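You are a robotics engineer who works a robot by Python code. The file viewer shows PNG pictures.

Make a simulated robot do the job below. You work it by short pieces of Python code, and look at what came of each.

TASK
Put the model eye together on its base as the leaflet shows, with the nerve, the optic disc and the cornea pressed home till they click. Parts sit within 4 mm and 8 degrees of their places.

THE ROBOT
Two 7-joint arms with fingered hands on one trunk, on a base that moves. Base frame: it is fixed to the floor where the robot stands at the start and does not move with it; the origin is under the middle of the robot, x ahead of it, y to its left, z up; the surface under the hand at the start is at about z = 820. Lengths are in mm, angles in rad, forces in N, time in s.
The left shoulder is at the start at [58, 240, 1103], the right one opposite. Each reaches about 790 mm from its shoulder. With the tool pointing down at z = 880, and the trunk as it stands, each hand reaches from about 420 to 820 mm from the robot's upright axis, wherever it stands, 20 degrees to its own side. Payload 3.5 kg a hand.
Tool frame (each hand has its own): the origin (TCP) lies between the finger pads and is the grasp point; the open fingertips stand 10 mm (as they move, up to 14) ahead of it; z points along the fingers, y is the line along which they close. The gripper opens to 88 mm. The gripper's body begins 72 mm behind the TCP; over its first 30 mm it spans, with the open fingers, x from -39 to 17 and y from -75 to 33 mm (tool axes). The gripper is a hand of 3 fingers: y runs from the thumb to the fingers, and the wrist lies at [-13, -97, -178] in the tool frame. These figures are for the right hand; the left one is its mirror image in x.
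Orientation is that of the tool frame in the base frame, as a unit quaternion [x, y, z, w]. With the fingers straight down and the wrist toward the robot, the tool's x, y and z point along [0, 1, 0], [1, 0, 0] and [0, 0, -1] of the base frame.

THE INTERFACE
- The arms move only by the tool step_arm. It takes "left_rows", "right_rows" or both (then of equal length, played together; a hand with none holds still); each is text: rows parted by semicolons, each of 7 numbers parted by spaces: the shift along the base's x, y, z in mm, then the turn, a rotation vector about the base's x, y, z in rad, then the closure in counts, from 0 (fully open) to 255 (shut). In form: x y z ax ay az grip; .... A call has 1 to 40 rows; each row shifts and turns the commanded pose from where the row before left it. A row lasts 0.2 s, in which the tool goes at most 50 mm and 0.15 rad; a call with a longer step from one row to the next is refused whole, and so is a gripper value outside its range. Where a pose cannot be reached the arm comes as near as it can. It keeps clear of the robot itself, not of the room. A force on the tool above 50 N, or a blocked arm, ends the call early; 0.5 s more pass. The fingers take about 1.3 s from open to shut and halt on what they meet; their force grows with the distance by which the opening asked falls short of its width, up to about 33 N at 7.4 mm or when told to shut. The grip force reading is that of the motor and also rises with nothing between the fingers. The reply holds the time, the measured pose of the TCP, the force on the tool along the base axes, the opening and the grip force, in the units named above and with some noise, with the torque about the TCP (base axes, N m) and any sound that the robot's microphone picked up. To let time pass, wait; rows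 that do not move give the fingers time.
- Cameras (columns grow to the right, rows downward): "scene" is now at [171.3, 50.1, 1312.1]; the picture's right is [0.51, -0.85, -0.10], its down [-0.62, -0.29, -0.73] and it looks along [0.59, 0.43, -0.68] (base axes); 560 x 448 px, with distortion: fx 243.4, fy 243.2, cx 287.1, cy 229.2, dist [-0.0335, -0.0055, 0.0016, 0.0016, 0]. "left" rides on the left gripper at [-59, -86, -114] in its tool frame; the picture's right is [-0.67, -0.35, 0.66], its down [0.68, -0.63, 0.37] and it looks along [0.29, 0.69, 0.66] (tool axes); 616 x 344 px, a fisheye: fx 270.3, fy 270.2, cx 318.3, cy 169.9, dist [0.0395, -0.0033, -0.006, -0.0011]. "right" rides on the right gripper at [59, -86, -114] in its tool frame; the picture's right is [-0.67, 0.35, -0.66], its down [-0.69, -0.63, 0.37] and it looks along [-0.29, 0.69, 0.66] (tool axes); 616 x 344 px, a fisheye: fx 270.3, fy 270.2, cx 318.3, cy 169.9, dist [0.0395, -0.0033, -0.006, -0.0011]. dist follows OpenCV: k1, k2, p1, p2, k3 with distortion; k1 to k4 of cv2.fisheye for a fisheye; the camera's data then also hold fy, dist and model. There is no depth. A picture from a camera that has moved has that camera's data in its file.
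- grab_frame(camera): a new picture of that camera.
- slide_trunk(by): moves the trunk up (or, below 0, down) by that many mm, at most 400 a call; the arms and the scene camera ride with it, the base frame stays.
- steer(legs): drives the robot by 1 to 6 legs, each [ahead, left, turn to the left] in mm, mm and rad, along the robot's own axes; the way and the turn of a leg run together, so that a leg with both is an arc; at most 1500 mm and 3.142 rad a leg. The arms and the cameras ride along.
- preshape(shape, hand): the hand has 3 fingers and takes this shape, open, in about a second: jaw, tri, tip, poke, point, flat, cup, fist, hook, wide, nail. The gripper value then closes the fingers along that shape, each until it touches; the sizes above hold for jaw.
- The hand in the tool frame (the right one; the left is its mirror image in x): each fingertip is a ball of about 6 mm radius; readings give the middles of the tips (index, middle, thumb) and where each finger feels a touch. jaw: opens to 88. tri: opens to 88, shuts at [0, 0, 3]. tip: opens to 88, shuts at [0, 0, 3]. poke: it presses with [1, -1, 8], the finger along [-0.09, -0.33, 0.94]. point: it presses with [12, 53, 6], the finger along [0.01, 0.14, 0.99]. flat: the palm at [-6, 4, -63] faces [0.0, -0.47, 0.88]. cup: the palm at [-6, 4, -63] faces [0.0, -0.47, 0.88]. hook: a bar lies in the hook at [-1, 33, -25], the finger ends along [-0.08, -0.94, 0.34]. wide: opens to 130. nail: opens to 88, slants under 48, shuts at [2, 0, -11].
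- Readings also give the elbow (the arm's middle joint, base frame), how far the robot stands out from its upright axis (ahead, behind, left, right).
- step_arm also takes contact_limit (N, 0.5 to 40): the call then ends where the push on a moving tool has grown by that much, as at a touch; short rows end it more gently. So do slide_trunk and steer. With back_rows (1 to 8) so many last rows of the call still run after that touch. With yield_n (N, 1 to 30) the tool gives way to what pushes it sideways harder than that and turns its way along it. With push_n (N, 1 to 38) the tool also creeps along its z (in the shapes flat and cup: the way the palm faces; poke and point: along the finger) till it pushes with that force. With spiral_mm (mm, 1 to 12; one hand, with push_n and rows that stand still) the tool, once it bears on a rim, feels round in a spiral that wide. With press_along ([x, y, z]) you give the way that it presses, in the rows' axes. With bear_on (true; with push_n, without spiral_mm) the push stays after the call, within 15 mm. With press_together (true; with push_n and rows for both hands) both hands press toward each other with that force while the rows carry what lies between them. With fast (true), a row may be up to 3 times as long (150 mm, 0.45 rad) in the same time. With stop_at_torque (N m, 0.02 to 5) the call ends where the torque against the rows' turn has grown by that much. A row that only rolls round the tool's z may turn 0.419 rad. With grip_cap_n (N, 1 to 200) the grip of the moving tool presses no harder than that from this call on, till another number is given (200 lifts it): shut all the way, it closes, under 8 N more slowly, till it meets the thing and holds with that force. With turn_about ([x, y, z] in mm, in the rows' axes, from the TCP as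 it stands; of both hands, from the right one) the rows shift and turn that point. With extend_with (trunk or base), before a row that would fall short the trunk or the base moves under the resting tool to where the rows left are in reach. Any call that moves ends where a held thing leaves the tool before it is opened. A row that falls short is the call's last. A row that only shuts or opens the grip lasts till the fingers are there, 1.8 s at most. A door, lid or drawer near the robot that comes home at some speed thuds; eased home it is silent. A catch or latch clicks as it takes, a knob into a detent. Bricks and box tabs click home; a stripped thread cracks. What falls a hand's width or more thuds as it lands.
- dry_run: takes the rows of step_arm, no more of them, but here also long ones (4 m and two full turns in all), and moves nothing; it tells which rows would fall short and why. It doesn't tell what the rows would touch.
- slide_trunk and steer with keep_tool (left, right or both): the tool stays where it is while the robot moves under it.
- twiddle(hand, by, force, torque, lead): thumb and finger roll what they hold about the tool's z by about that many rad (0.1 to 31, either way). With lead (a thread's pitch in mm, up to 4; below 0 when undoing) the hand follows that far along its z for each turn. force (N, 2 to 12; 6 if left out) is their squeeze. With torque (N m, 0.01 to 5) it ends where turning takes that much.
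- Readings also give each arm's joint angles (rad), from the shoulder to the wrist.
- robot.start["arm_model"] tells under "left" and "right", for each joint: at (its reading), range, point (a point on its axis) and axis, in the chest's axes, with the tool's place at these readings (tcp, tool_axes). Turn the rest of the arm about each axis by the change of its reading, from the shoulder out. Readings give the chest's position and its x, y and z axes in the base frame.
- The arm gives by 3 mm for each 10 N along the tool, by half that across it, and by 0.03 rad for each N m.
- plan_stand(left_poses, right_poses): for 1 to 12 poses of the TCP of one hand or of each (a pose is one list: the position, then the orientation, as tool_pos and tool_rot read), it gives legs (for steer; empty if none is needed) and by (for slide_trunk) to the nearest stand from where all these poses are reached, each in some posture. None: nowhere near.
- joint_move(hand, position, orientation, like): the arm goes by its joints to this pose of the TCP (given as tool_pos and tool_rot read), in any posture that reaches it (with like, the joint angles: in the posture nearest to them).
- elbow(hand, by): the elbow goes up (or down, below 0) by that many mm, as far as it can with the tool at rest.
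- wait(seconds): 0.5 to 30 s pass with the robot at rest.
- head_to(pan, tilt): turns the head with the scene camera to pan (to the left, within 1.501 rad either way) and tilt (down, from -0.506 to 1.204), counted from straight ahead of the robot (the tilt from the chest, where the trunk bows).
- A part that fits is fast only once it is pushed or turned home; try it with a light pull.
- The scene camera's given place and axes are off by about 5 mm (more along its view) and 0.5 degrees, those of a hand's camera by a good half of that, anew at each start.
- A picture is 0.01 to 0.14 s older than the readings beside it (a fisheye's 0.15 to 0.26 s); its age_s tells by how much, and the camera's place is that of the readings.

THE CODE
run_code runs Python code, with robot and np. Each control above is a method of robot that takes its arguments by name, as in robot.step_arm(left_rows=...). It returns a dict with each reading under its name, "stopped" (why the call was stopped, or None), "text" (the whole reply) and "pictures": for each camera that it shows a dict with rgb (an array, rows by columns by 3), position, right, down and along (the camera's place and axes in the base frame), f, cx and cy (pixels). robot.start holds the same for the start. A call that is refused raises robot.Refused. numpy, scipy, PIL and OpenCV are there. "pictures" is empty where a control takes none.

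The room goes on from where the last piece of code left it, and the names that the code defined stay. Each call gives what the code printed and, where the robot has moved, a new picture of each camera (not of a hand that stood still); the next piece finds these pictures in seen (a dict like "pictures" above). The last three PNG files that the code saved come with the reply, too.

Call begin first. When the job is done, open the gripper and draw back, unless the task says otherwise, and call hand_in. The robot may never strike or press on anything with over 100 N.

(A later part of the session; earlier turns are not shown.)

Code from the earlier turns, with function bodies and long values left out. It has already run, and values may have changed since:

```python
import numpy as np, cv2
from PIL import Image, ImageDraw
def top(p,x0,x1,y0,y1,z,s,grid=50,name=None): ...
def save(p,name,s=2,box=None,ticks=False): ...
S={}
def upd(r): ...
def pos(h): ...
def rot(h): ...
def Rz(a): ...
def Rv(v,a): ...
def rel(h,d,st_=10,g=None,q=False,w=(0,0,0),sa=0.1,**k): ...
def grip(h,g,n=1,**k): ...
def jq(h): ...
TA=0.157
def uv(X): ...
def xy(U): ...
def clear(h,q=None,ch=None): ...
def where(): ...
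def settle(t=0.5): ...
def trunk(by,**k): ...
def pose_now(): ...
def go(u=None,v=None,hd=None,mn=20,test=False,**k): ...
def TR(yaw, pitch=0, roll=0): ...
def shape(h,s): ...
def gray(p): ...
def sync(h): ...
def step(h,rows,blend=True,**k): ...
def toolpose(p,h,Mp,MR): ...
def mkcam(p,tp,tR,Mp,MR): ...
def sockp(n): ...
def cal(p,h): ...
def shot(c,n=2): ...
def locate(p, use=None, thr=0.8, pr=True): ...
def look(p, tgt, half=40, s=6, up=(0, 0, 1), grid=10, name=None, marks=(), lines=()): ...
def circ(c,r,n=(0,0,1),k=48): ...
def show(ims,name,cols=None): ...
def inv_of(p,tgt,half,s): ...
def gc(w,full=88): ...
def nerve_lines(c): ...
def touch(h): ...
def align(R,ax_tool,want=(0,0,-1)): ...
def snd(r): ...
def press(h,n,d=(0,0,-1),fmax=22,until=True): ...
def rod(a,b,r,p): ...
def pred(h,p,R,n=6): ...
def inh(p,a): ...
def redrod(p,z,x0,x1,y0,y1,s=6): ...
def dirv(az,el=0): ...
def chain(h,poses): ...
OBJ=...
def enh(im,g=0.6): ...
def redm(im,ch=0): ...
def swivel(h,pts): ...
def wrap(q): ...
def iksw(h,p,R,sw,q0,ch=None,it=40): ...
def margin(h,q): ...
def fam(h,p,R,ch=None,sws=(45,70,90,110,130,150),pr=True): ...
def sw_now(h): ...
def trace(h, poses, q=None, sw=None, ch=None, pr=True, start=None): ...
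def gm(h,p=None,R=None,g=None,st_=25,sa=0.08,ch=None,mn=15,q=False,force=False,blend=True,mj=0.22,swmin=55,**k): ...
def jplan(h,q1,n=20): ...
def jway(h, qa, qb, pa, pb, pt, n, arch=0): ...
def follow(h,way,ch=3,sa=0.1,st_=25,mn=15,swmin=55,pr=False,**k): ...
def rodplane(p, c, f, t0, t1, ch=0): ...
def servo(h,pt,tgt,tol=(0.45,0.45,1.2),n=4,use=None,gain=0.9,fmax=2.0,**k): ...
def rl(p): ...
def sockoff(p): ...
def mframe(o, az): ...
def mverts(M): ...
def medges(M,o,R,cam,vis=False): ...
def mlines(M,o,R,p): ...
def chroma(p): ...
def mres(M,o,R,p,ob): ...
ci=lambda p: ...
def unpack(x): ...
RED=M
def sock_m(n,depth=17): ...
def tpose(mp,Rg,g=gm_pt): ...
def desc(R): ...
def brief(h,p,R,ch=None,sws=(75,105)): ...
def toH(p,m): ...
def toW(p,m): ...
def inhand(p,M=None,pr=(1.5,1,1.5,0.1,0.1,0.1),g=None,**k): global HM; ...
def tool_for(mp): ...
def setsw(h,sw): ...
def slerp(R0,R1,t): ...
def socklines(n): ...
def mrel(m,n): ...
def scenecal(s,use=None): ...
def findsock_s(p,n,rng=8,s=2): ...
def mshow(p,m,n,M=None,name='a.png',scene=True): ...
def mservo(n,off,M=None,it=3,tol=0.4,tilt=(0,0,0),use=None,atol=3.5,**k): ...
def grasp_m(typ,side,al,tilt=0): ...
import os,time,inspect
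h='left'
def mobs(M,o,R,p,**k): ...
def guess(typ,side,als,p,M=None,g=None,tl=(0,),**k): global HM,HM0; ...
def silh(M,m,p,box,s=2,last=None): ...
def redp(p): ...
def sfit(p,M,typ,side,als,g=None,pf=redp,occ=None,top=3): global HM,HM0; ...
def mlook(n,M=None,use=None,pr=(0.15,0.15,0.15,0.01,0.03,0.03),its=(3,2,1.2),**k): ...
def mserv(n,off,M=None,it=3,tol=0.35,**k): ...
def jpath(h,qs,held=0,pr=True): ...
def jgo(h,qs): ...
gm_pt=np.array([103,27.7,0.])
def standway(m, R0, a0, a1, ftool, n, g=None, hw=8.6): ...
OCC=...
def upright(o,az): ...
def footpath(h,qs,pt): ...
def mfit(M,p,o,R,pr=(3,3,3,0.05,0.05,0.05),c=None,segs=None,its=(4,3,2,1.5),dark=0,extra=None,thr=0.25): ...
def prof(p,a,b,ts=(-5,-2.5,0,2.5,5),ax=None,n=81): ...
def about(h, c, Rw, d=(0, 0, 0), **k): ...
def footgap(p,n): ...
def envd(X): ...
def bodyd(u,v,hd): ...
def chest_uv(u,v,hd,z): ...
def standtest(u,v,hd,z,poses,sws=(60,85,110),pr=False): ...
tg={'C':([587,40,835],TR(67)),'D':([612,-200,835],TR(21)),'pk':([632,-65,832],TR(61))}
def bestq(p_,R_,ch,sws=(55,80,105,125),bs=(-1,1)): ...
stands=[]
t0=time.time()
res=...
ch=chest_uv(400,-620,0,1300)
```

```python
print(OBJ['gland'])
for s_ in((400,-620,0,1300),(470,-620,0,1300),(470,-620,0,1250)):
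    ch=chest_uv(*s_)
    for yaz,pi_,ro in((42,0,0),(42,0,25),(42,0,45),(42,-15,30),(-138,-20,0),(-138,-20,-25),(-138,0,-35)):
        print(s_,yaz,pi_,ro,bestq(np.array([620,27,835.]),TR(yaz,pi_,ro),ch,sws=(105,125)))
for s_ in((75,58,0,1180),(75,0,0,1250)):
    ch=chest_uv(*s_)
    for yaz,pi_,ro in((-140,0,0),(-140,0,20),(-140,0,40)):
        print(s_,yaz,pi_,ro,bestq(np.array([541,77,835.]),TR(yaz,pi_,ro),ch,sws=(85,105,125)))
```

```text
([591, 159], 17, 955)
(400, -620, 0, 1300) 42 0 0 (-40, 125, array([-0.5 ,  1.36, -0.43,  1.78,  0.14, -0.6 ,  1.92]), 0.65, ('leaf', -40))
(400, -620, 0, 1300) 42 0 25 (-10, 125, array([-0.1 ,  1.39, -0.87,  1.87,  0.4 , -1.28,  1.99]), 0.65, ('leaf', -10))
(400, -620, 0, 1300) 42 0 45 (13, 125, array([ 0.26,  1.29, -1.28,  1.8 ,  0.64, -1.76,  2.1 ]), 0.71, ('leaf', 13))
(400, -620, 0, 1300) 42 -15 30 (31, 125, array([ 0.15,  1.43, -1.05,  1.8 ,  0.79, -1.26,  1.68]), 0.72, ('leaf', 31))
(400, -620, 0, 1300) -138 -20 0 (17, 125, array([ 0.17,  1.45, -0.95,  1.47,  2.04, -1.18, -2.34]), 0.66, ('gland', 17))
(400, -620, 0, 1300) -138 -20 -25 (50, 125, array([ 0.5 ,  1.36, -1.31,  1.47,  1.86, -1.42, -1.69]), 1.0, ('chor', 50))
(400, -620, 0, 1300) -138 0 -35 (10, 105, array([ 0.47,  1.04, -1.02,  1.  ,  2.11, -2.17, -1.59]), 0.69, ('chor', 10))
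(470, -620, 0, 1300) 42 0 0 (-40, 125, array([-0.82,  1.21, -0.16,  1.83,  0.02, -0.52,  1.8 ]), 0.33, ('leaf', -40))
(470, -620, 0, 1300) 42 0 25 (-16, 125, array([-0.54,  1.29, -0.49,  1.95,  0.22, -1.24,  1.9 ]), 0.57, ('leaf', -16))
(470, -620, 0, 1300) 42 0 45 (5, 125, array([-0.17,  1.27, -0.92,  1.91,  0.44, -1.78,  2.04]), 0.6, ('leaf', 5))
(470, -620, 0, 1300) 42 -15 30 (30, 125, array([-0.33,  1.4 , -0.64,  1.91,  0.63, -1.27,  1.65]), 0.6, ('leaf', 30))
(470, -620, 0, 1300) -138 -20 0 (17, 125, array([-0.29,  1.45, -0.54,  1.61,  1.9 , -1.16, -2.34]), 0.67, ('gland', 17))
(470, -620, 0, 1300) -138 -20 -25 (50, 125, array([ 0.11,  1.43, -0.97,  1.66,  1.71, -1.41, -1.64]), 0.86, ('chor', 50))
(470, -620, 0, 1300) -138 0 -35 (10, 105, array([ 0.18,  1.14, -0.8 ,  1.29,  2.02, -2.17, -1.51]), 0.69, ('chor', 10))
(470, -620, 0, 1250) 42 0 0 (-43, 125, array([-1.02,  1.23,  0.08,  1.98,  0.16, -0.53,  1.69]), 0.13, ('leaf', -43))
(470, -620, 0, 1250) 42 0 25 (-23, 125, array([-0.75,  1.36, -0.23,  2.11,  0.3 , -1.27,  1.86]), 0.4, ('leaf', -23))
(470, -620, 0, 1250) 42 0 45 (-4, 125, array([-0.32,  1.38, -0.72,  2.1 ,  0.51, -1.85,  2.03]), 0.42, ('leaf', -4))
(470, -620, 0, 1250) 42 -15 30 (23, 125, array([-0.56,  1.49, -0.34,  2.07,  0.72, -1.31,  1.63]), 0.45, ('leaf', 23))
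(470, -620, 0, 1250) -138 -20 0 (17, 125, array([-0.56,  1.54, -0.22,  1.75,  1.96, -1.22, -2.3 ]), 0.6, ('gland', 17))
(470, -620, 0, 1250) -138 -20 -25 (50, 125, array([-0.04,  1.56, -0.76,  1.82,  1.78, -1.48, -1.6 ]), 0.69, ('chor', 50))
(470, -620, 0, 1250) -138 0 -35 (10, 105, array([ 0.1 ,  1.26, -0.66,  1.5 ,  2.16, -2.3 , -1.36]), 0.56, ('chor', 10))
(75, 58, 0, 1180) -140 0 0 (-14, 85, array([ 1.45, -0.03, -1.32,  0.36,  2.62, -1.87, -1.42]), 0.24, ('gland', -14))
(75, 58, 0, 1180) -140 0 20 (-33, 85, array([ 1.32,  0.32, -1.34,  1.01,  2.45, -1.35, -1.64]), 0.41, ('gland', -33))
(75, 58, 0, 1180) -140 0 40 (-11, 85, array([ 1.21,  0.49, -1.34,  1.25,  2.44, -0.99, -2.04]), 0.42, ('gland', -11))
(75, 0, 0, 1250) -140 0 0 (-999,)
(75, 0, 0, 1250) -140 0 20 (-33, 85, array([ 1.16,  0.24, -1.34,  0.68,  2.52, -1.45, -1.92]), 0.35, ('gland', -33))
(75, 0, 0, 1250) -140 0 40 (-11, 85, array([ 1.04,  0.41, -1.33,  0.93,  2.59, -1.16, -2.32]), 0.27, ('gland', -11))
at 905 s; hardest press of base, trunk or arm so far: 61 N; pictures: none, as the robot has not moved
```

```python
for s_ in((75,58,0,1180),(75,58,0,1250)):
    ch=chest_uv(*s_)
    for p_ in([500,400,835],[470,470,835]):
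        for yaz,ro in((-150,0),(-150,20),(-135,0),(-135,20)):
            print(s_[3],p_,yaz,ro,bestq(np.array(p_,float),TR(yaz,0,ro),ch,sws=(70,90,110),bs=(-1,)))
ch=chest_uv(400,-620,0,1300)
for yaz in(-150,-110,-70,-40):
    for ro in(0,25): print(yaz,ro,bestq(xy([690,-230,1170]),TR(yaz,0,ro),ch,sws=(80,100,125),bs=(-1,)))
print(bestq(np.array([612,-200,835.]),TR(-159,0,0),ch,sws=(90,105,),bs=(-1,)))
```

```text
1180 [500, 400, 835] -150 0 (42, 70, array([ 1.03,  0.69, -0.83,  0.99,  2.54, -2.48, -1.36]), 0.32, ('m270', 73))
1180 [500, 400, 835] -150 20 (40, 70, array([ 0.92,  0.8 , -0.74,  1.07,  2.55, -2.23, -1.75]), 0.31, ('m270', 82))
1180 [500, 400, 835] -135 0 (48, 70, array([ 0.99,  0.74, -0.79,  1.04,  2.49, -2.29, -1.28]), 0.37, ('m270', 75))
1180 [500, 400, 835] -135 20 (52, 70, array([ 0.83,  0.86, -0.68,  1.2 ,  2.46, -1.99, -1.66]), 0.41, ('sclera2', 79))
1180 [470, 470, 835] -150 0 (32, 70, array([ 0.93,  0.81, -0.72,  1.03,  2.59, -2.61, -1.37]), 0.25, ('m270', 83))
1180 [470, 470, 835] -150 20 (32, 70, array([ 0.83,  0.89, -0.62,  1.04,  2.61, -2.39, -1.78]), 0.25, ('sclera2', 76))
1180 [470, 470, 835] -135 0 (42, 70, array([ 0.89,  0.85, -0.68,  1.05,  2.53, -2.42, -1.31]), 0.33, ('sclera2', 94))
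1180 [470, 470, 835] -135 20 (44, 70, array([ 0.73,  0.94, -0.55,  1.15,  2.52, -2.15, -1.71]), 0.34, ('sclera2', 65))
1250 [500, 400, 835] -150 0 (-999,)
1250 [500, 400, 835] -150 20 (57, 70, array([ 0.98,  0.53, -0.84,  0.48,  2.39, -2.15, -2.15]), 0.44, ('m270', 82))
1250 [500, 400, 835] -135 0 (44, 70, array([ 1.05,  0.44, -0.88,  0.37,  2.28, -2.14, -1.75]), 0.34, ('m270', 75))
1250 [500, 400, 835] -135 20 (64, 70, array([ 0.86,  0.65, -0.78,  0.75,  2.37, -1.93, -1.96]), 0.49, ('sclera2', 79))
1250 [470, 470, 835] -150 0 (45, 90, array([ 1.07,  0.56, -1.18,  0.39,  2.47, -2.19, -2.04]), 0.35, ('m270', 83))
1250 [470, 470, 835] -150 20 (51, 70, array([ 0.93,  0.62, -0.75,  0.43,  2.38, -2.25, -2.23]), 0.4, ('sclera2', 76))
1250 [470, 470, 835] -135 0 (54, 70, array([ 0.97,  0.58, -0.79,  0.46,  2.27, -2.22, -1.79]), 0.42, ('sclera2', 94))
1250 [470, 470, 835] -135 20 (61, 70, array([ 0.8 ,  0.73, -0.69,  0.69,  2.39, -2.06, -2.03]), 0.47, ('sclera2', 65))
-150 0 (-25, 125, array([ 2.28,  1.55, -2.53,  1.84,  3.06, -1.98, -1.85]), -0.19, ('bwall', 42))
-150 25 (-3, 80, array([ 0.3 ,  1.48, -0.08,  1.75, -2.89, -2.64, -1.3 ]), -0.03, ('bwall', 72))
-110 0 (-24, 100, array([ 0.51,  1.77, -0.49,  1.84,  3.05, -1.99, -1.11]), -0.19, ('bwall', 80))
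-110 25 (-4, 80, array([-0.28,  1.47,  0.48,  1.92,  2.9 , -1.89, -1.32]), -0.03, ('leaf', 132))
-70 0 (21, 80, array([-0.24,  1.49,  0.46,  1.96,  2.7 , -1.77, -0.51]), 0.16, ('leaf', 135))
-70 25 (39, 80, array([-0.67,  1.36,  0.84,  2.21,  2.38, -1.33, -0.9 ]), 0.31, ('leaf', 153))
-40 0 (48, 80, array([-0.53,  1.43,  0.74,  2.14,  2.35, -1.45, -0.12]), 0.38, ('leaf', 149))
-40 25 (10, 80, array([-0.74,  1.32,  0.91,  2.43,  1.85, -1.2 , -0.17]), 0.08, ('leaf', 155))
(46, 105, array([ 0.44,  1.2 , -1.22,  1.88,  1.98, -1.59, -1.79]), 0.64, ('leaf', 46))
at 905 s; hardest press of base, trunk or arm so far: 61 N; pictures: none, as the robot has not moved
```

```python
trunk(50); sync(h)
def travel_pose(z=1190,yaz=-120,rel_=(290,390)):
    u,v,hd=pose_now(); return xy([u+rel_[0],v+rel_[1],z]),TR(yaz)
tt,Rt=travel_pose(1200); qt,e=iksw(h,tt,Rt,110,[1.2,1.75,-1.25,1.85,-1.35,1.95,0.6]); print(qt,e,jq(h))
qs=[[1.3,1.4,-1.0,1.9,0.0,0.3,0.9],qt]; jpath(h,qs)
```

```text
trunk None [111.8, -749.6, 1299.0] [0.0195, 0.0035, 0.9998] [-375.0, 80.0]
[ 2.1   1.78 -2.18  1.82 -1.34  2.01  0.47] 0.0008427373796935353 [ 1.29  1.08 -0.78  2.02  1.34 -1.33  1.24]
  to [ 619.57 -536.87 1388.32] y az -97 z az -26 el -22 dev 46 zmin 1304 {'ledge': 1348, 'lwall': 1562, 'bwall': 292, 'door': 191, 'leaf': 393, 'easel': 565, 'table': 548, 'sclera1': 938, 'sclera2': 1151, 'vit': 944, 'cil': 821, 'gland': 777, 'eye': 1163, 'm270': 1101, 'm0': 1187, 'chor': 687, 'ret': 573} ('leaf', 232) m 0.61
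  to [ 362.69 -314.14 1199.97] y az -120 z az -166 el -90 dev 53 zmin 1200 {'ledge': 1059, 'lwall': 1301, 'bwall': 337, 'door': 236, 'leaf': 181, 'easel': 301, 'table': 379, 'sclera1': 636, 'sclera2': 856, 'vit': 764, 'cil': 648, 'gland': 564, 'eye': 951, 'm270': 903, 'm0': 991, 'chor': 574, 'ret': 497} ('leaf', 203) m 0.39
at 906 s; hardest press of base, trunk or arm so far: 61 N; pictures: scene, right, left
```

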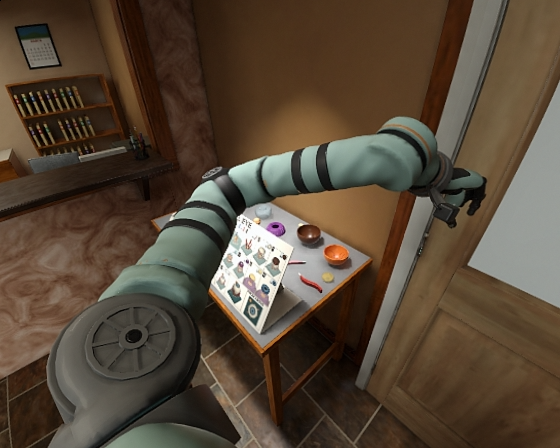

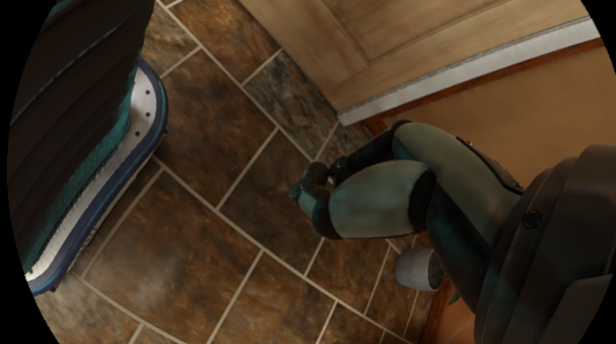

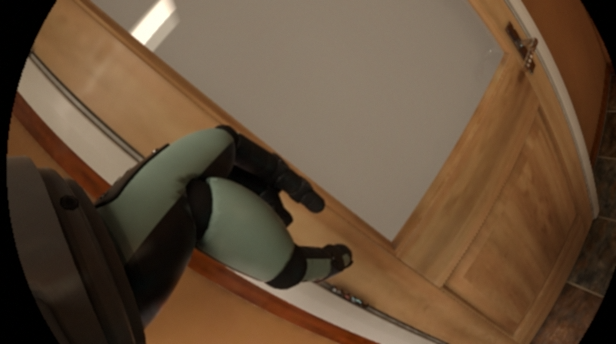

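```python
tt,Rt=travel_pose(1180); qt,e=iksw(h,tt,Rt,104,[1.2,1.75,-1.25,1.85,-1.35,1.95,0.6]); print(qt,e)
qs=[[1.3,1.4,-1.0,1.9,0.0,0.3,0.9],qt]; jgo(h,qs); print(sw_now(h))
go(v=-630); go(u=380); where()
upd(robot.head_to(pan=1.0,tilt=0.95))
```

```text
[ 1.17  1.78 -1.19  1.84 -1.42  2.06  0.51] 0.00089473772810546
left p=[ 619.6 -537.7 1389. ] F=[0.5 0.2 0.1] T=[0.03 0.03 0.03] open=25.2 ff=0.0
[1.328, 1.407, -1.035, 1.908, 0.054, 0.291, 0.857] [248.2, -233.4, 1364.5]
left p=[ 360.2 -313.6 1181.6] F=[ 0.  -0.2 -0.1] T=[-0.01  0.    0.02] open=25.2 ff=0.1
[1.19, 1.799, -1.211, 1.855, -1.412, 2.058, 0.52] [135.1, -216.3, 1389.2]
104.26572071156829
way [  19.07 -630.      0.06] {'legs': 64}
at [  15.85 -636.      0.06]
way [ 380.   -636.      0.06] {'legs': 45}
at [ 378.35 -634.46    0.46]
robot uv [ 378.35 -634.46] hd 0.5 chest [451.5, -567.0, 1301.0] [0.0194, 0.0042, 0.9998] out [422.0, 261.0, 594.0, 341.0] trunk [-374.0, 80.0]
left uv [ 671.51 -238.22 1181.7 ] elb [ 462.78 -108.8  1389.  ] [ 1.19  1.8  -1.21  1.85 -1.41  2.06  0.52] {'ledge': 787, 'lwall': 974, 'bwall': 89, 'door': 199, 'leaf': 171, 'easel': 293, 'table': 424, 'sclera1': 521, 'sclera2': 669, 'vit': 492, 'cil': 443, 'gland': 367, 'eye': 657, 'm270': 587, 'm0': 662, 'chor': 383, 'ret': 383}
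right uv [ 431.58 -942.88  570.1 ] elb [ 260.33 -890.76 1027.8 ] [-0.51  0.08 -0.01  1.    0.07 -0.02 -0.06] {'ledge': 1501, 'lwall': 1739, 'bwall': 404, 'door': 310, 'leaf': 511, 'easel': 641, 'table': 443, 'sclera1': 1009, 'sclera2': 1248, 'vit': 1071, 'cil': 913, 'gland': 905, 'eye': 1308, 'm270': 1265, 'm0': 1356, 'chor': 772, 'ret': 614}
at 917 s; hardest press of base, trunk or arm so far: 61 N; pictures: scene, right, left
```

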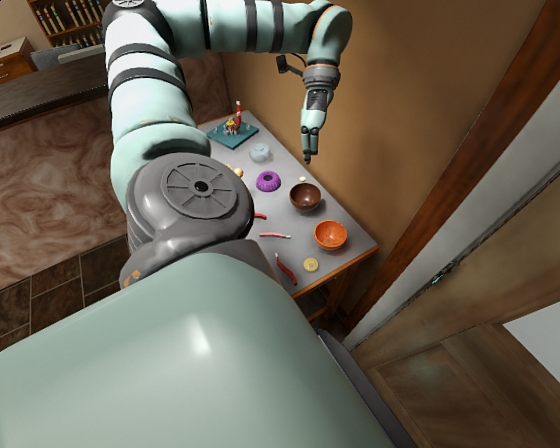

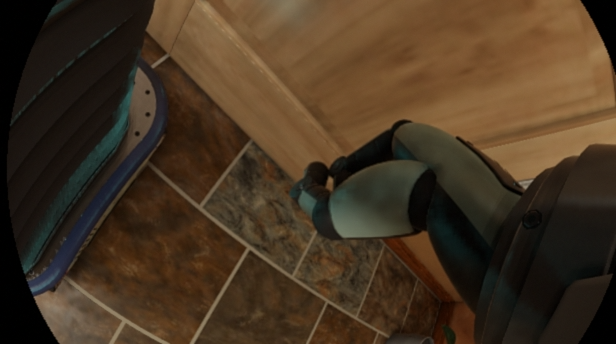

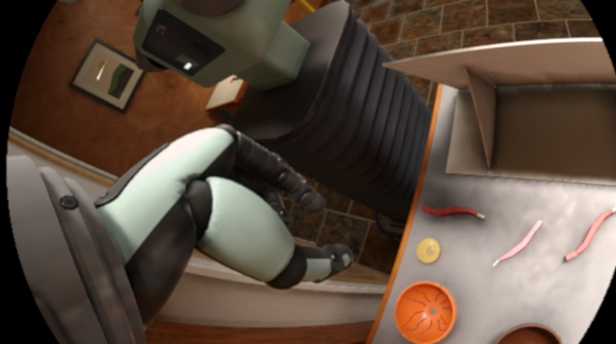

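```python
pf=shot('left',3); FAR=[pf]
im=top(pf,400,860,-300,200,826,2.0,name=None); Image.fromarray(enh(im,0.8)).save('a.png'); save(pf,'b.png',2,ticks=True)
```

```text
at 917 s; hardest press of base, trunk or arm so far: 61 N; pictures: scene, a.png, b.png
```

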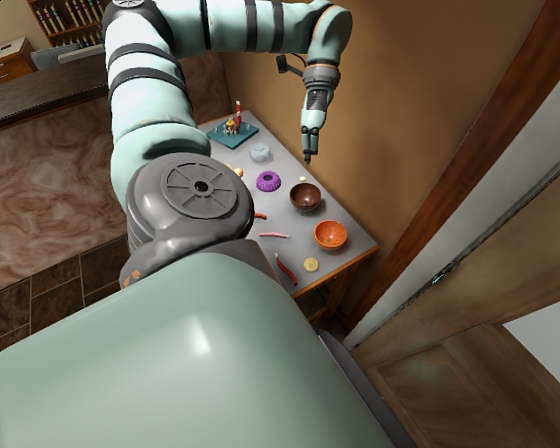

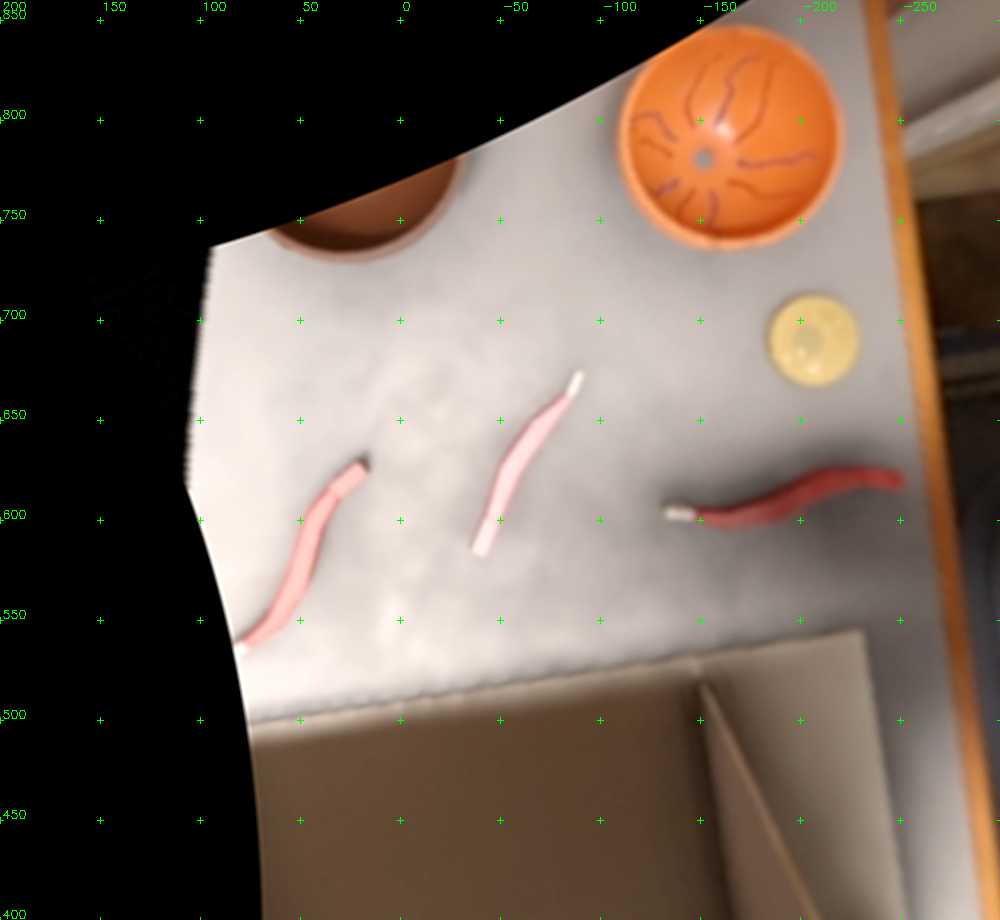

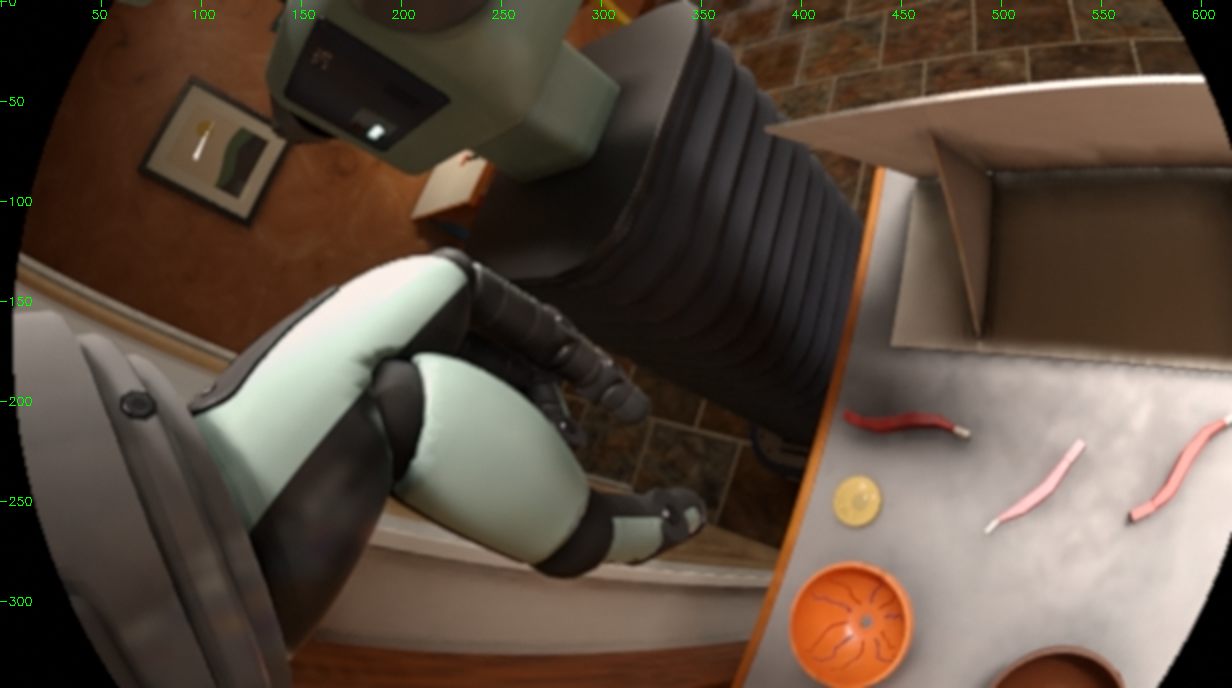

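```python
_envd1=envd
def seg_d(U,a,b):
    a=np.array(a,float); b=np.array(b,float); t=np.clip((U-a)@(b-a)/((b-a)@(b-a)),0,1); return np.linalg.norm(U-a-t[:,None]*(b-a),axis=1)
def envd(X):
    d=_envd1(X); U=uv(np.atleast_2d(X)); d['easel']=np.minimum(seg_d(U,[500,-228,825],[425,-228,1030]),seg_d(U,[505,8,825],[430,8,1030])); return d
OCC_T=OCC; OCC=None
MD=mfit(RED,pf,*mframe([621,-246,831.25],84.6),pr=(4,4,0.3,0.003,0.003,0.06),c=[60,15,0],its=(5,4,3,2),dark=20)
print(MD)
gb=np.array([58,20.5,0.]); PJJ=np.array([0.5,0,3.0])
def belly(m,al=0):
    Rg=Rv([0,0,1],27)@grasp_m(1,1,al); R=m[1]@Rg; return m[0]+m[1]@gb-R@PJJ,R
tD,RD_=belly(MD); print(tD,desc(RD_))
shape(h,'jaw'); grip(h,gc(32),grip_cap_n=200); setsw(h,118); sync(h)
print(trace(h,[(tD+[30,20,220],TR(-140)),(tD+[0,0,60],RD_),(tD,RD_)]))
```

```text
mfit n 73 rms 0.49 shift [ 0.97 -1.27 -0.01] rot [ 0.02  0.02 -1.19]
(array([ 621.09, -245.33,  831.26]), array([[ 0.11, -0.99,  0.  ],
       [ 0.99,  0.11,  0.  ],
       [-0.  ,  0.  ,  1.  ]]))
[ 607.2  -184.9   834.24] y az -160 z az -145 el -90
jaw 80.3 [[-5.1, 47.4, 2.8], [10.1, 43.2, 3.5], [-0.3, -48.7, 1.9]]
left p=[ 697.7 -132.  1182.1] F=[-0.4 -0.2 -1. ] T=[ 0.02 -0.02  0.  ] open=31.9 ff=0.0
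elbow 57 None sw 116 [ 2.34  1.73 -2.52  1.83 -1.24  1.88  0.46] ('bwall', 91)
    [ 1.14  1.74 -1.54  2.11 -1.5   1.68  0.43] (0.26, 3) ('bwall', 104) e 0.001
    [ 0.71  1.38 -1.45  1.97 -1.89  1.53  0.38] (0.26, 3) ('leaf', 100) e 0.001
    [ 0.63  1.24 -1.46  1.79 -1.93  1.46  0.35] (0.26, 3) ('ret', 68) e 0.001
(array([ 0.63,  1.24, -1.46,  1.79, -1.93,  1.46,  0.35]), (0.26, 3), ('ret', 68), np.float64(0.0011982901584355248))
at 922 s; hardest press of base, trunk or arm so far: 61 N; pictures: scene, left
```

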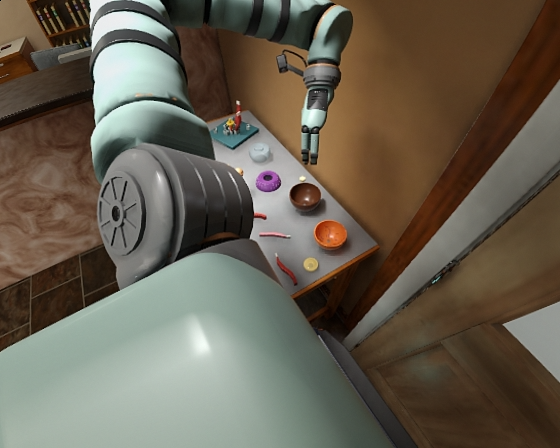

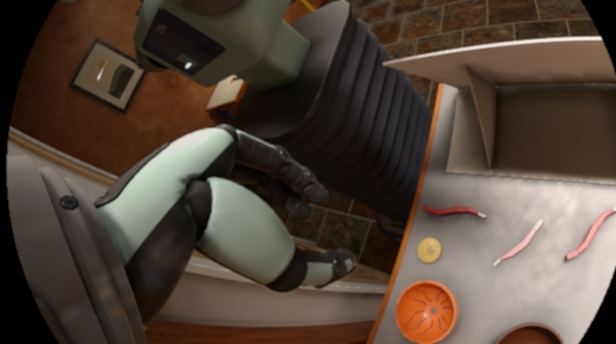

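```python
gm(h,tD+[30,20,220],TR(-140),ch=3); gm(h,tD+[0,0,60],RD_,ch=3)
p=shot('left',2); MD2=mfit(RED,p,*MD,pr=(2,2,0.3,0.003,0.003,0.03),c=[60,15,0],dark=15); FAR.append(p)
c=MD2[0]+MD2[1]@gb
show([enh(look(p,c,70,4,up=MD[1][:,1],lines=mlines(RED,*MD2,p)),0.8)],'a.png')
```

```text
err 2.2 mm 0.3 deg q [ 1.78  1.69 -2.28  2.1  -1.38  1.52  0.42] sw 124 ('bwall', 134) left p=[ 637.2 -165.1 1052.1] F=[-0.4 -0.3 -1.2] T=[-0.02 -0.01  0.  ] open=32.0 ff=0.0
err 1.9 mm 0.2 deg q [ 1.31  1.3  -2.22  1.98 -1.51  1.1   0.43] sw 140 ('ret', 118) left p=[ 608.1 -183.3  894.8] F=[ 0.1 -0.9  1.2] T=[ 0.    0.03 -0.01] open=32.0 ff=0.1
mfit n 56 rms 0.77 shift [ 2.63 -1.18  0.07] rot [-0.06 -0.01 -1.13]
at 928 s; hardest press of base, trunk or arm so far: 61 N; pictures: scene, left, a.png
```

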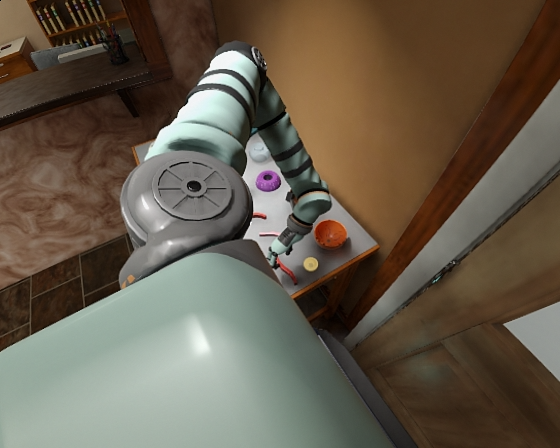

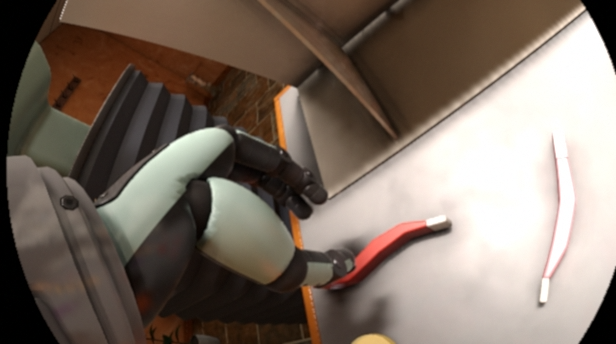

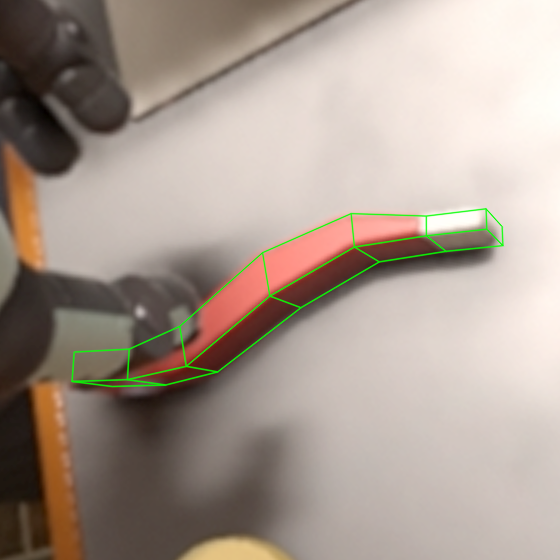

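```python
MD3=((MD[0]+MD2[0])/2,MD[1]); tD,RD_=belly(MD3)
gm(h,tD+[0,0,14],RD_,st_=12,q=True); settle(0.5); print(pos(h)-tD)
r=rel(h,tD+[0,0,1]-pos(h),st_=3,contact_limit=3)
grip(h,255,n=2,grip_cap_n=10); print(S['left_touch'],S['left_fingertips'])
rel(h,[0,0,25],st_=5); p=shot('left',2); print(S['left_touch'])
Rg=RD_.T@MD3[1]; HM=HM0=(RD_.T@(MD3[0]-tD),Rg); m=toW(p,HM); c=m[0]+m[1]@gb
show([enh(look(p,c,70,4,up=MD[1][:,1],lines=mlines(RED,*m,p)),0.8)],'a.png')
```

```text
[ 0.96  1.43 15.82]
left p=[ 606.5 -184.3  833.5] F=[-0.3 -0.5  0.4] T=[-0.03  0.   -0.04] open=32.0 ff=0.0
left p=[ 606.1 -184.5  833.7] F=[1.5 0.2 0.5] T=[ 0.    0.02 -0.01] open=3.7 ff=10.3
[[-4.7, 1.8, 3.7], [9.4, 2.2, 3.3], [-0.6, -6.8, 2.6]] [[-4.9, 6.4, 4.1], [9.3, 6.1, 2.9], [-0.1, -12.5, 3.6]]
left p=[ 605.4 -184.7  858.8] F=[ 0.6  0.6 -0.6] T=[ 0.01  0.01 -0.01] open=3.2 ff=10.5
[[-5.6, 2.8, 4.2], [8.6, 2.0, 2.7], [-1.1, -8.3, 2.6]]
at 935 s; hardest press of base, trunk or arm so far: 61 N; pictures: scene, left, a.png
```

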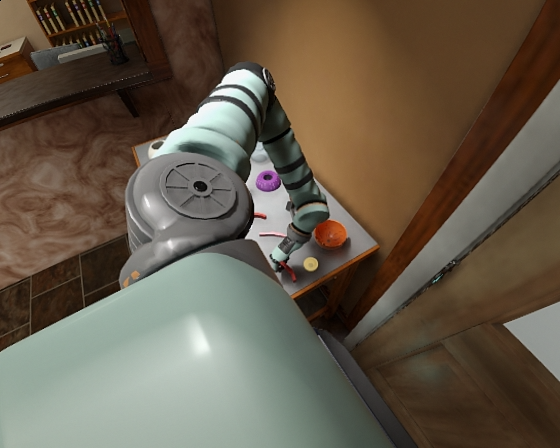

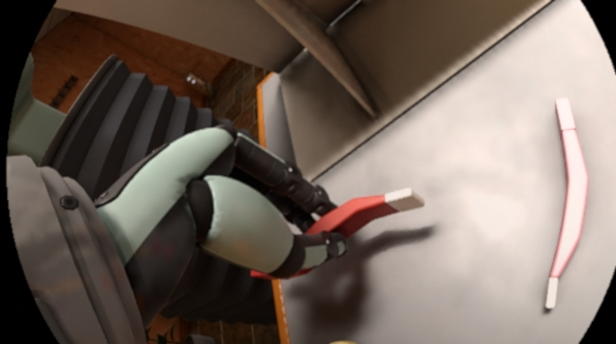

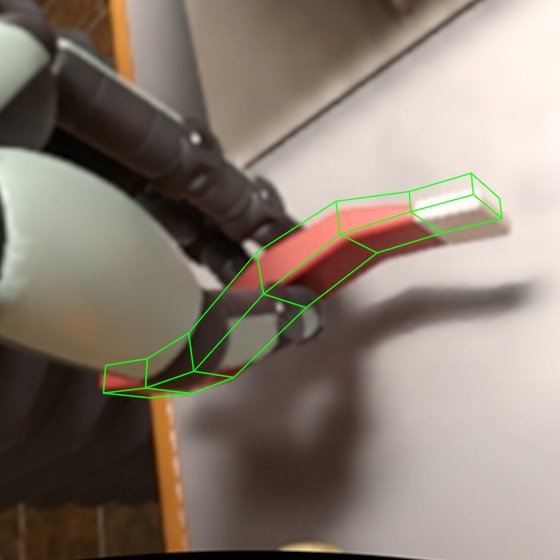

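```python
def to_travel(z=1180,R=None,mid=None):
    tt,Rt=travel_pose(z); Rt=Rt if R is None else R; p0=pos(h); R0=rot(h)
    pm=np.array([p0[0]*0.7+tt[0]*0.3,p0[1]*0.7+tt[1]*0.3,1010]) if mid is None else mid
    if p0[2]<990: gm(h,[p0[0],p0[1],p0[2]+50],q=True); gm(h,pm,slerp(R0,Rt,0.5),q=True,ch=3)
    if sw_now(h)>112: setsw(h,105); sync(h)
    gm(h,tt,Rt,ch=3)
def held(): settle(0.5); print('touch',S['left_touch'],'open',S['left_opening'])
def drive_home(u=72,v=58):
    go(u=15); go(v=v); go(u=u,hd=0.5,mn=12); held()
def drive_far(u=380,v=-630):
    go(u=15); go(v=v,hd=0.3); go(u=u,v=v)
to_travel(); held()
drive_home(); upd(robot.head_to(pan=0.5,tilt=0.7)); where()
```

```text
Traceback (most recent call last):
  File "code178", line 12, in <module>
    to_travel(); held()
    ~~~~~~~~~^^
  File "code178", line 4, in to_travel
    if p0[2]<990: gm(h,[p0[0],p0[1],p0[2]+50],q=True); gm(h,pm,slerp(R0,Rt,0.5),q=True,ch=3)
                                                       ~~^^^^^^^^^^^^^^^^^^^^^^^^^^^^^^^^^^^
Exception: plan: (0.05, 3) ('leaf', 130) e=0.002 q=[ 1.82  1.53 -2.51  2.06 -1.22  1.25  0.41]
at 936 s; hardest press of base, trunk or arm so far: 61 N; pictures: scene, left
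```

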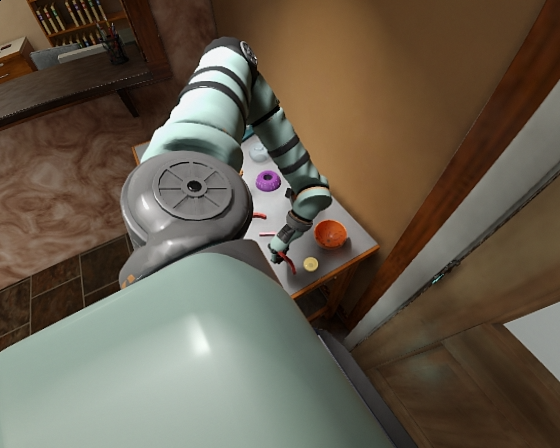

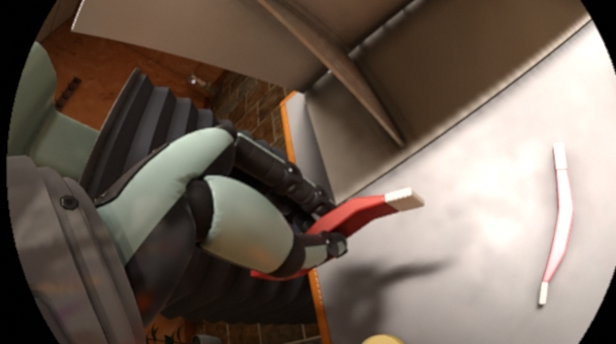

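```python
def to_travel(z=1180,R=None,mid=None):
    tt,Rt=travel_pose(z); Rt=Rt if R is None else R; p0=pos(h); R0=rot(h)
    pm=np.array([p0[0]*0.7+tt[0]*0.3,p0[1]*0.7+tt[1]*0.3,1010]) if mid is None else mid
    if p0[2]<900: gm(h,[p0[0],p0[1],905],q=True)
    if sw_now(h)>124: setsw(h,120); sync(h)
    if p0[2]<990: gm(h,pm,slerp(R0,Rt,0.5),q=True,ch=3)
    if sw_now(h)>110: setsw(h,105); sync(h)
    gm(h,tt,Rt,ch=3)
to_travel(); held()
drive_home(); upd(robot.head_to(pan=0.5,tilt=0.7)); where()
```

```text
elbow -43 None sw 121 [ 0.87  1.42 -1.62  2.02 -1.8   1.45  0.4 ] ('leaf', 115)
elbow -48 None sw 107 [ 0.44  1.6  -0.84  2.09 -1.69  1.76  0.49] ('leaf', 141)
err 0.8 mm 0.4 deg q [ 0.72  1.73 -0.66  1.85 -1.51  2.15  0.57] sw 98 ('bwall', 91) left p=[ 698.4 -136.2 1180.3] F=[-0.1  0.8 -0.2] T=[0.02 0.   0.  ] open=1.5 ff=10.3
touch [[-2.6, 3.7, 4.2], [8.8, 2.5, 3.7], [0.8, -8.1, 2.8]] open 1.5
way [  15.   -634.43    0.57] {'legs': 42}
at [  21.06 -629.33   -0.23]
way [21.06 58.   -0.23] {'col': 62, 'legs': 48}
at [20.81 53.4  -0.23]
way [20.81 53.4   0.5 ] {'col': 70}
way [72.  53.4  0.5] {'col': 19}
at [70.98 53.76  0.52]
touch [[-3.2, 2.6, 4.0], [8.8, 3.1, 3.1], [0.8, -8.1, 2.9]] open 1.5
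robot uv [70.67 53.71] hd 0.5 chest [37.3, 63.0, 1300.8] [0.018, 0.004, 0.9998] out [420.0, 250.0, 599.0, 342.0] trunk [-374.0, 80.0]
left uv [ 362.08  440.81 1179.5 ] elb [ 155.48  584.38 1364.3 ] [ 0.72  1.73 -0.66  1.85 -1.51  2.15  0.57] {'ledge': 238, 'lwall': 281, 'bwall': 421, 'door': 947, 'leaf': 380, 'easel': 450, 'table': 430, 'sclera1': 396, 'sclera2': 370, 'vit': 532, 'cil': 592, 'gland': 512, 'eye': 467, 'm270': 456, 'm0': 478, 'chor': 714, 'ret': 839}
right uv [ 124.76 -256.97  570.  ] elb [ -45.07 -202.85 1027.8 ] [-0.51  0.08 -0.01  1.    0.09 -0.02 -0.08] {'ledge': 815, 'lwall': 1051, 'bwall': 736, 'door': 672, 'leaf': 203, 'easel': 364, 'table': 147, 'sclera1': 430, 'sclera2': 652, 'vit': 729, 'cil': 609, 'gland': 542, 'eye': 872, 'm270': 859, 'm0': 941, 'chor': 597, 'ret': 560}
at 955 s; hardest press of base, trunk or arm so far: 61 N; pictures: scene, right, left
```

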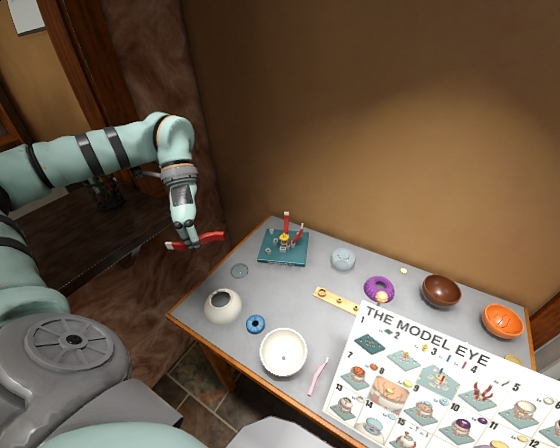

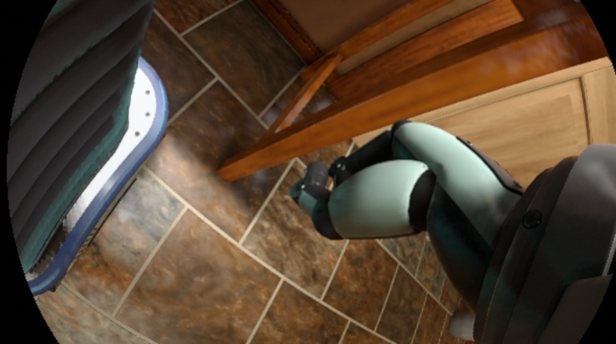

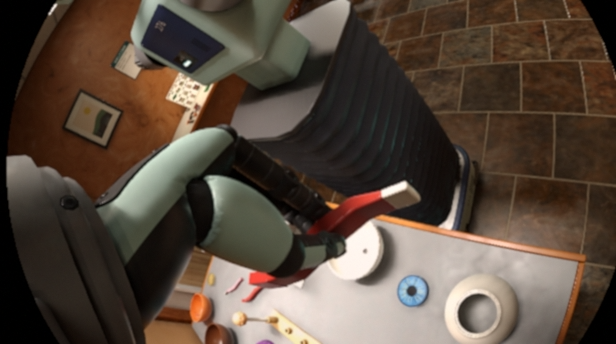

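```python
gm(h,[430,400,1180],TR(-135),q=True)
trunk(-175); sync(h); where()
ML=mframe([508,300,831.25],92); tL,RL=belly(ML); print(tL,desc(RL))
if sw_now(h)<105: setsw(h,112); sync(h)
print(trace(h,[(tL+[0,0,40],RL),(tL,RL)]))
gm(h,tL+[0,0,20],RL,ch=3)
p=shot('left',2); m=toW(p,HM); m=mfit(RED,p,*m,pr=(2,2,2,0.05,0.05,0.08),c=gb,segs=[3,4],dark=15); print(m[0],m[1])
show([enh(look(p,m[0]+m[1]@gb,70,4,up=MD[1][:,1],lines=mlines(RED,*m,p)),0.8)],'a.png')
```

```text
trunk None [85.5, 68.5, 1121.6] [0.1695, 0.0283, 0.9851] [-199.0, 255.0]
robot uv [70.67 53.71] hd 0.5 chest [85.5, 68.5, 1121.6] [0.1695, 0.0283, 0.9851] out [558.0, 250.0, 543.0, 343.0] trunk [-199.0, 255.0]
left uv [ 486.47  329.29 1007.4 ] elb [ 334.29  533.29 1156.  ] [ 1.39  1.34 -1.    1.71 -1.66  2.27  0.61] {'ledge': 108, 'lwall': 336, 'bwall': 276, 'door': 776, 'leaf': 210, 'easel': 318, 'table': 257, 'sclera1': 220, 'sclera2': 208, 'vit': 284, 'cil': 343, 'gland': 277, 'eye': 265, 'm270': 236, 'm0': 283, 'chor': 475, 'ret': 614}
right uv [ 124.75 -257.67  395.9 ] elb [ -27.14 -206.6   857.2 ] [-0.47  0.09 -0.01  1.04  0.09  0.06 -0.08] {'ledge': 805, 'lwall': 1054, 'bwall': 687, 'door': 646, 'leaf': 237, 'easel': 247, 'table': 204, 'sclera1': 423, 'sclera2': 642, 'vit': 681, 'cil': 584, 'gland': 485, 'eye': 824, 'm270': 796, 'm0': 879, 'chor': 580, 'ret': 558}
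[485.25 357.69 834.25] y az -151 z az 0 el -90
elbow 84 None sw 111 [ 1.93  1.4  -1.76  1.71 -1.27  1.94  0.56] ('ledge', 170)
    [ 1.62  1.   -1.65  1.41 -1.46  1.9   0.34] (0.87, 4) ('table', 122) e 0.001
    [ 1.54  0.95 -1.65  1.36 -1.48  1.83  0.33] (0.87, 4) ('table', 82) e 0.001
(array([ 1.54,  0.95, -1.65,  1.36, -1.48,  1.83,  0.33]), (0.87, 4), ('table', 82), np.float64(0.0005741405945021386))
err 2.0 mm 0.1 deg q [ 1.67  0.98 -1.79  1.42 -1.35  1.77  0.35] sw 117 ('table', 103) left p=[484.2 357.  852.7] F=[ 0.8  0.2 -0.4] T=[ 0.    0.02 -0.03] open=3.1 ff=10.1
mfit n 25 rms 0.11 shift [ 0.58 -0.86 -0.4 ] rot [-0.82 -0.54  1.39]
[509.53 299.44 849.14] [[-0.06 -1.   -0.01]
 [ 1.   -0.06 -0.01]
 [ 0.01 -0.02  1.  ]]
at 967 s; hardest press of base, trunk or arm so far: 61 N; pictures: scene, right, left, a.png
```

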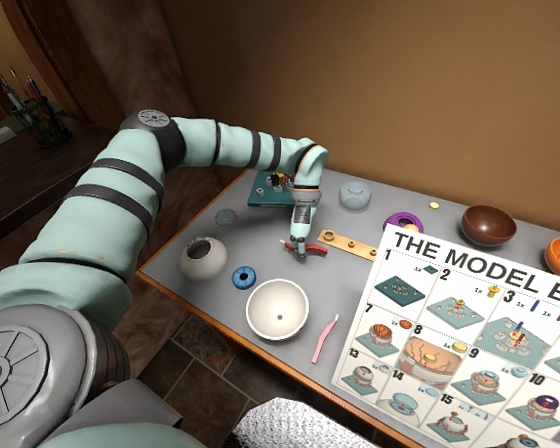

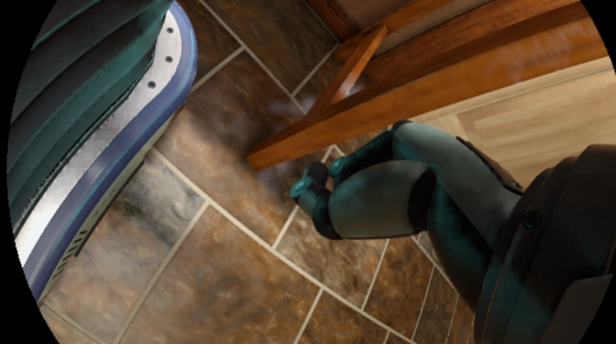

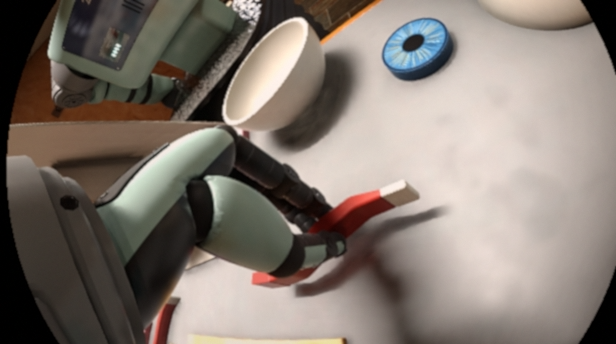

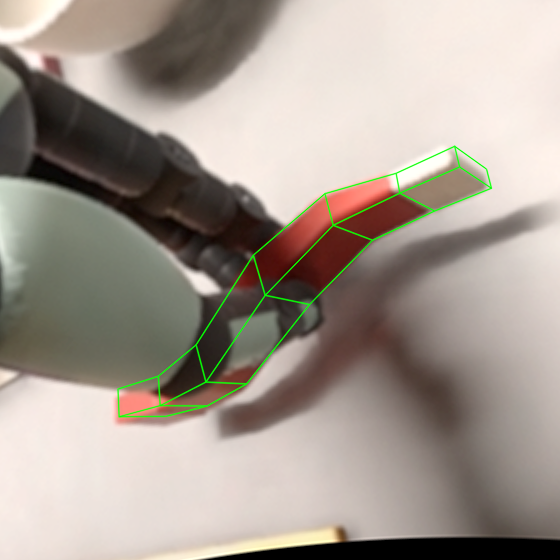

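```python
r=rel(h,[0,0,-22],st_=2.5,contact_limit=2)
grip(h,gc(30),grip_cap_n=200); rel(h,[0,0,45],st_=10,q=True)
p=shot('left',2); MD=mfit(RED,p,*mframe([509,299.5,831.25],93),pr=(3,3,0.3,0.003,0.003,0.05),c=[60,15,0],dark=15,segs=[2,3,4]); print(MD[0],MD[1][:,0])
gm(h,[490,400,1020],TR(-100),q=True,ch=3); shape(h,'tip'); grip(h,gc(22)); print(jq(h),sw_now(h))
RgN=grasp_m(-1,1,42); tN,RN=tpose(MD,RgN,gm_pt); print(tN,desc(RN)); brief(h,tN,RN,sws=(80,100,115))
qe,e=iksw(h,tN+[20,0,170],RN,100,[1.4,1.0,-1.2,1.5,1.5,-1.0,1.0]); print(qe,e)
qs=[[1.6,1.35,-1.3,1.75,0.0,0.2,1.0],qe]; jpath(h,qs)
```

```text
left p=[484.9 357.7 836. ] F=[-0.6  0.4  0.7] T=[-0.01 -0.01 -0.01] open=3.1 ff=9.9 STOP:stopped in row 9 (left hand): the force on the tool changed by as much as was asked; the commanded pose now lies on the row's line, as far along as the tool got
left p=[484.9 357.6 835.7] F=[-0.2 -0.5  0.5] T=[ 0.01 -0.03 -0.01] open=28.7 ff=0.1
mfit n 40 rms 0.43 shift [-0.19 -3.66  0.08] rot [-0.04 -0.02  1.72]
[514.44 300.07 831.31] [-0.08  1.    0.  ]
tip 78.5 [[0.0, 47.8, 3.1], [8.2, -2.7, -35.5], [-0.3, -49.1, 1.1]]
left p=[ 489.9  400.8 1020.5] F=[-0.7  0.  -1. ] T=[ 0.02 -0.01  0.01] open=20.6 ff=0.0
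[ 1.82  1.4  -1.61  1.58 -1.12  1.66  1.15] 106.39939159993706
[478.17 402.62 832.87] y az 5 z az -85 el -48
y az 5 z az -85 el -48
    b-1 sw80 [ 0.23  1.19 -0.3   1.9   1.76 -0.71  0.59] m 0.61 ('sclera2', 1)
    b-1 sw100 [ 0.45  1.43 -0.71  1.92  1.93 -0.37  0.42] m 0.60 ('sclera2', 1)
    b-1 sw115 [ 0.87  1.55 -1.27  1.93  2.55 -0.15 -0.19] m 0.32 ('sclera2', 2)
    b+1 sw115 [ 0.88  1.55 -1.28  1.93 -0.62  0.15  2.82] m 0.18 ('sclera2', 1)
[ 0.74  1.71 -0.62  2.02  2.2  -0.62  0.68] 0.0009918706783771279
  to [ 654.44  301.48 1138.9 ] y az -80 z az -18 el -32 dev 40 zmin 1022 {'ledge': 367, 'lwall': 617, 'bwall': 198, 'door': 628, 'leaf': 193, 'easel': 279, 'table': 202, 'sclera1': 183, 'sclera2': 205, 'vit': 209, 'cil': 246, 'gland': 176, 'eye': 248, 'm270': 226, 'm0': 296, 'chor': 350, 'ret': 487} ('ledge', 133) m 0.76
  to [ 498.26  402.74 1002.88] y az 5 z az -85 el -48 dev 70 zmin 1003 {'ledge': 362, 'lwall': 607, 'bwall': 196, 'door': 630, 'leaf': 251, 'easel': 330, 'table': 182, 'sclera1': 178, 'sclera2': 196, 'vit': 194, 'cil': 277, 'gland': 230, 'eye': 192, 'm270': 149, 'm0': 221, 'chor': 365, 'ret': 501} ('ledge', 67) m 0.49
at 979 s; hardest press of base, trunk or arm so far: 61 N; pictures: scene, left
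```

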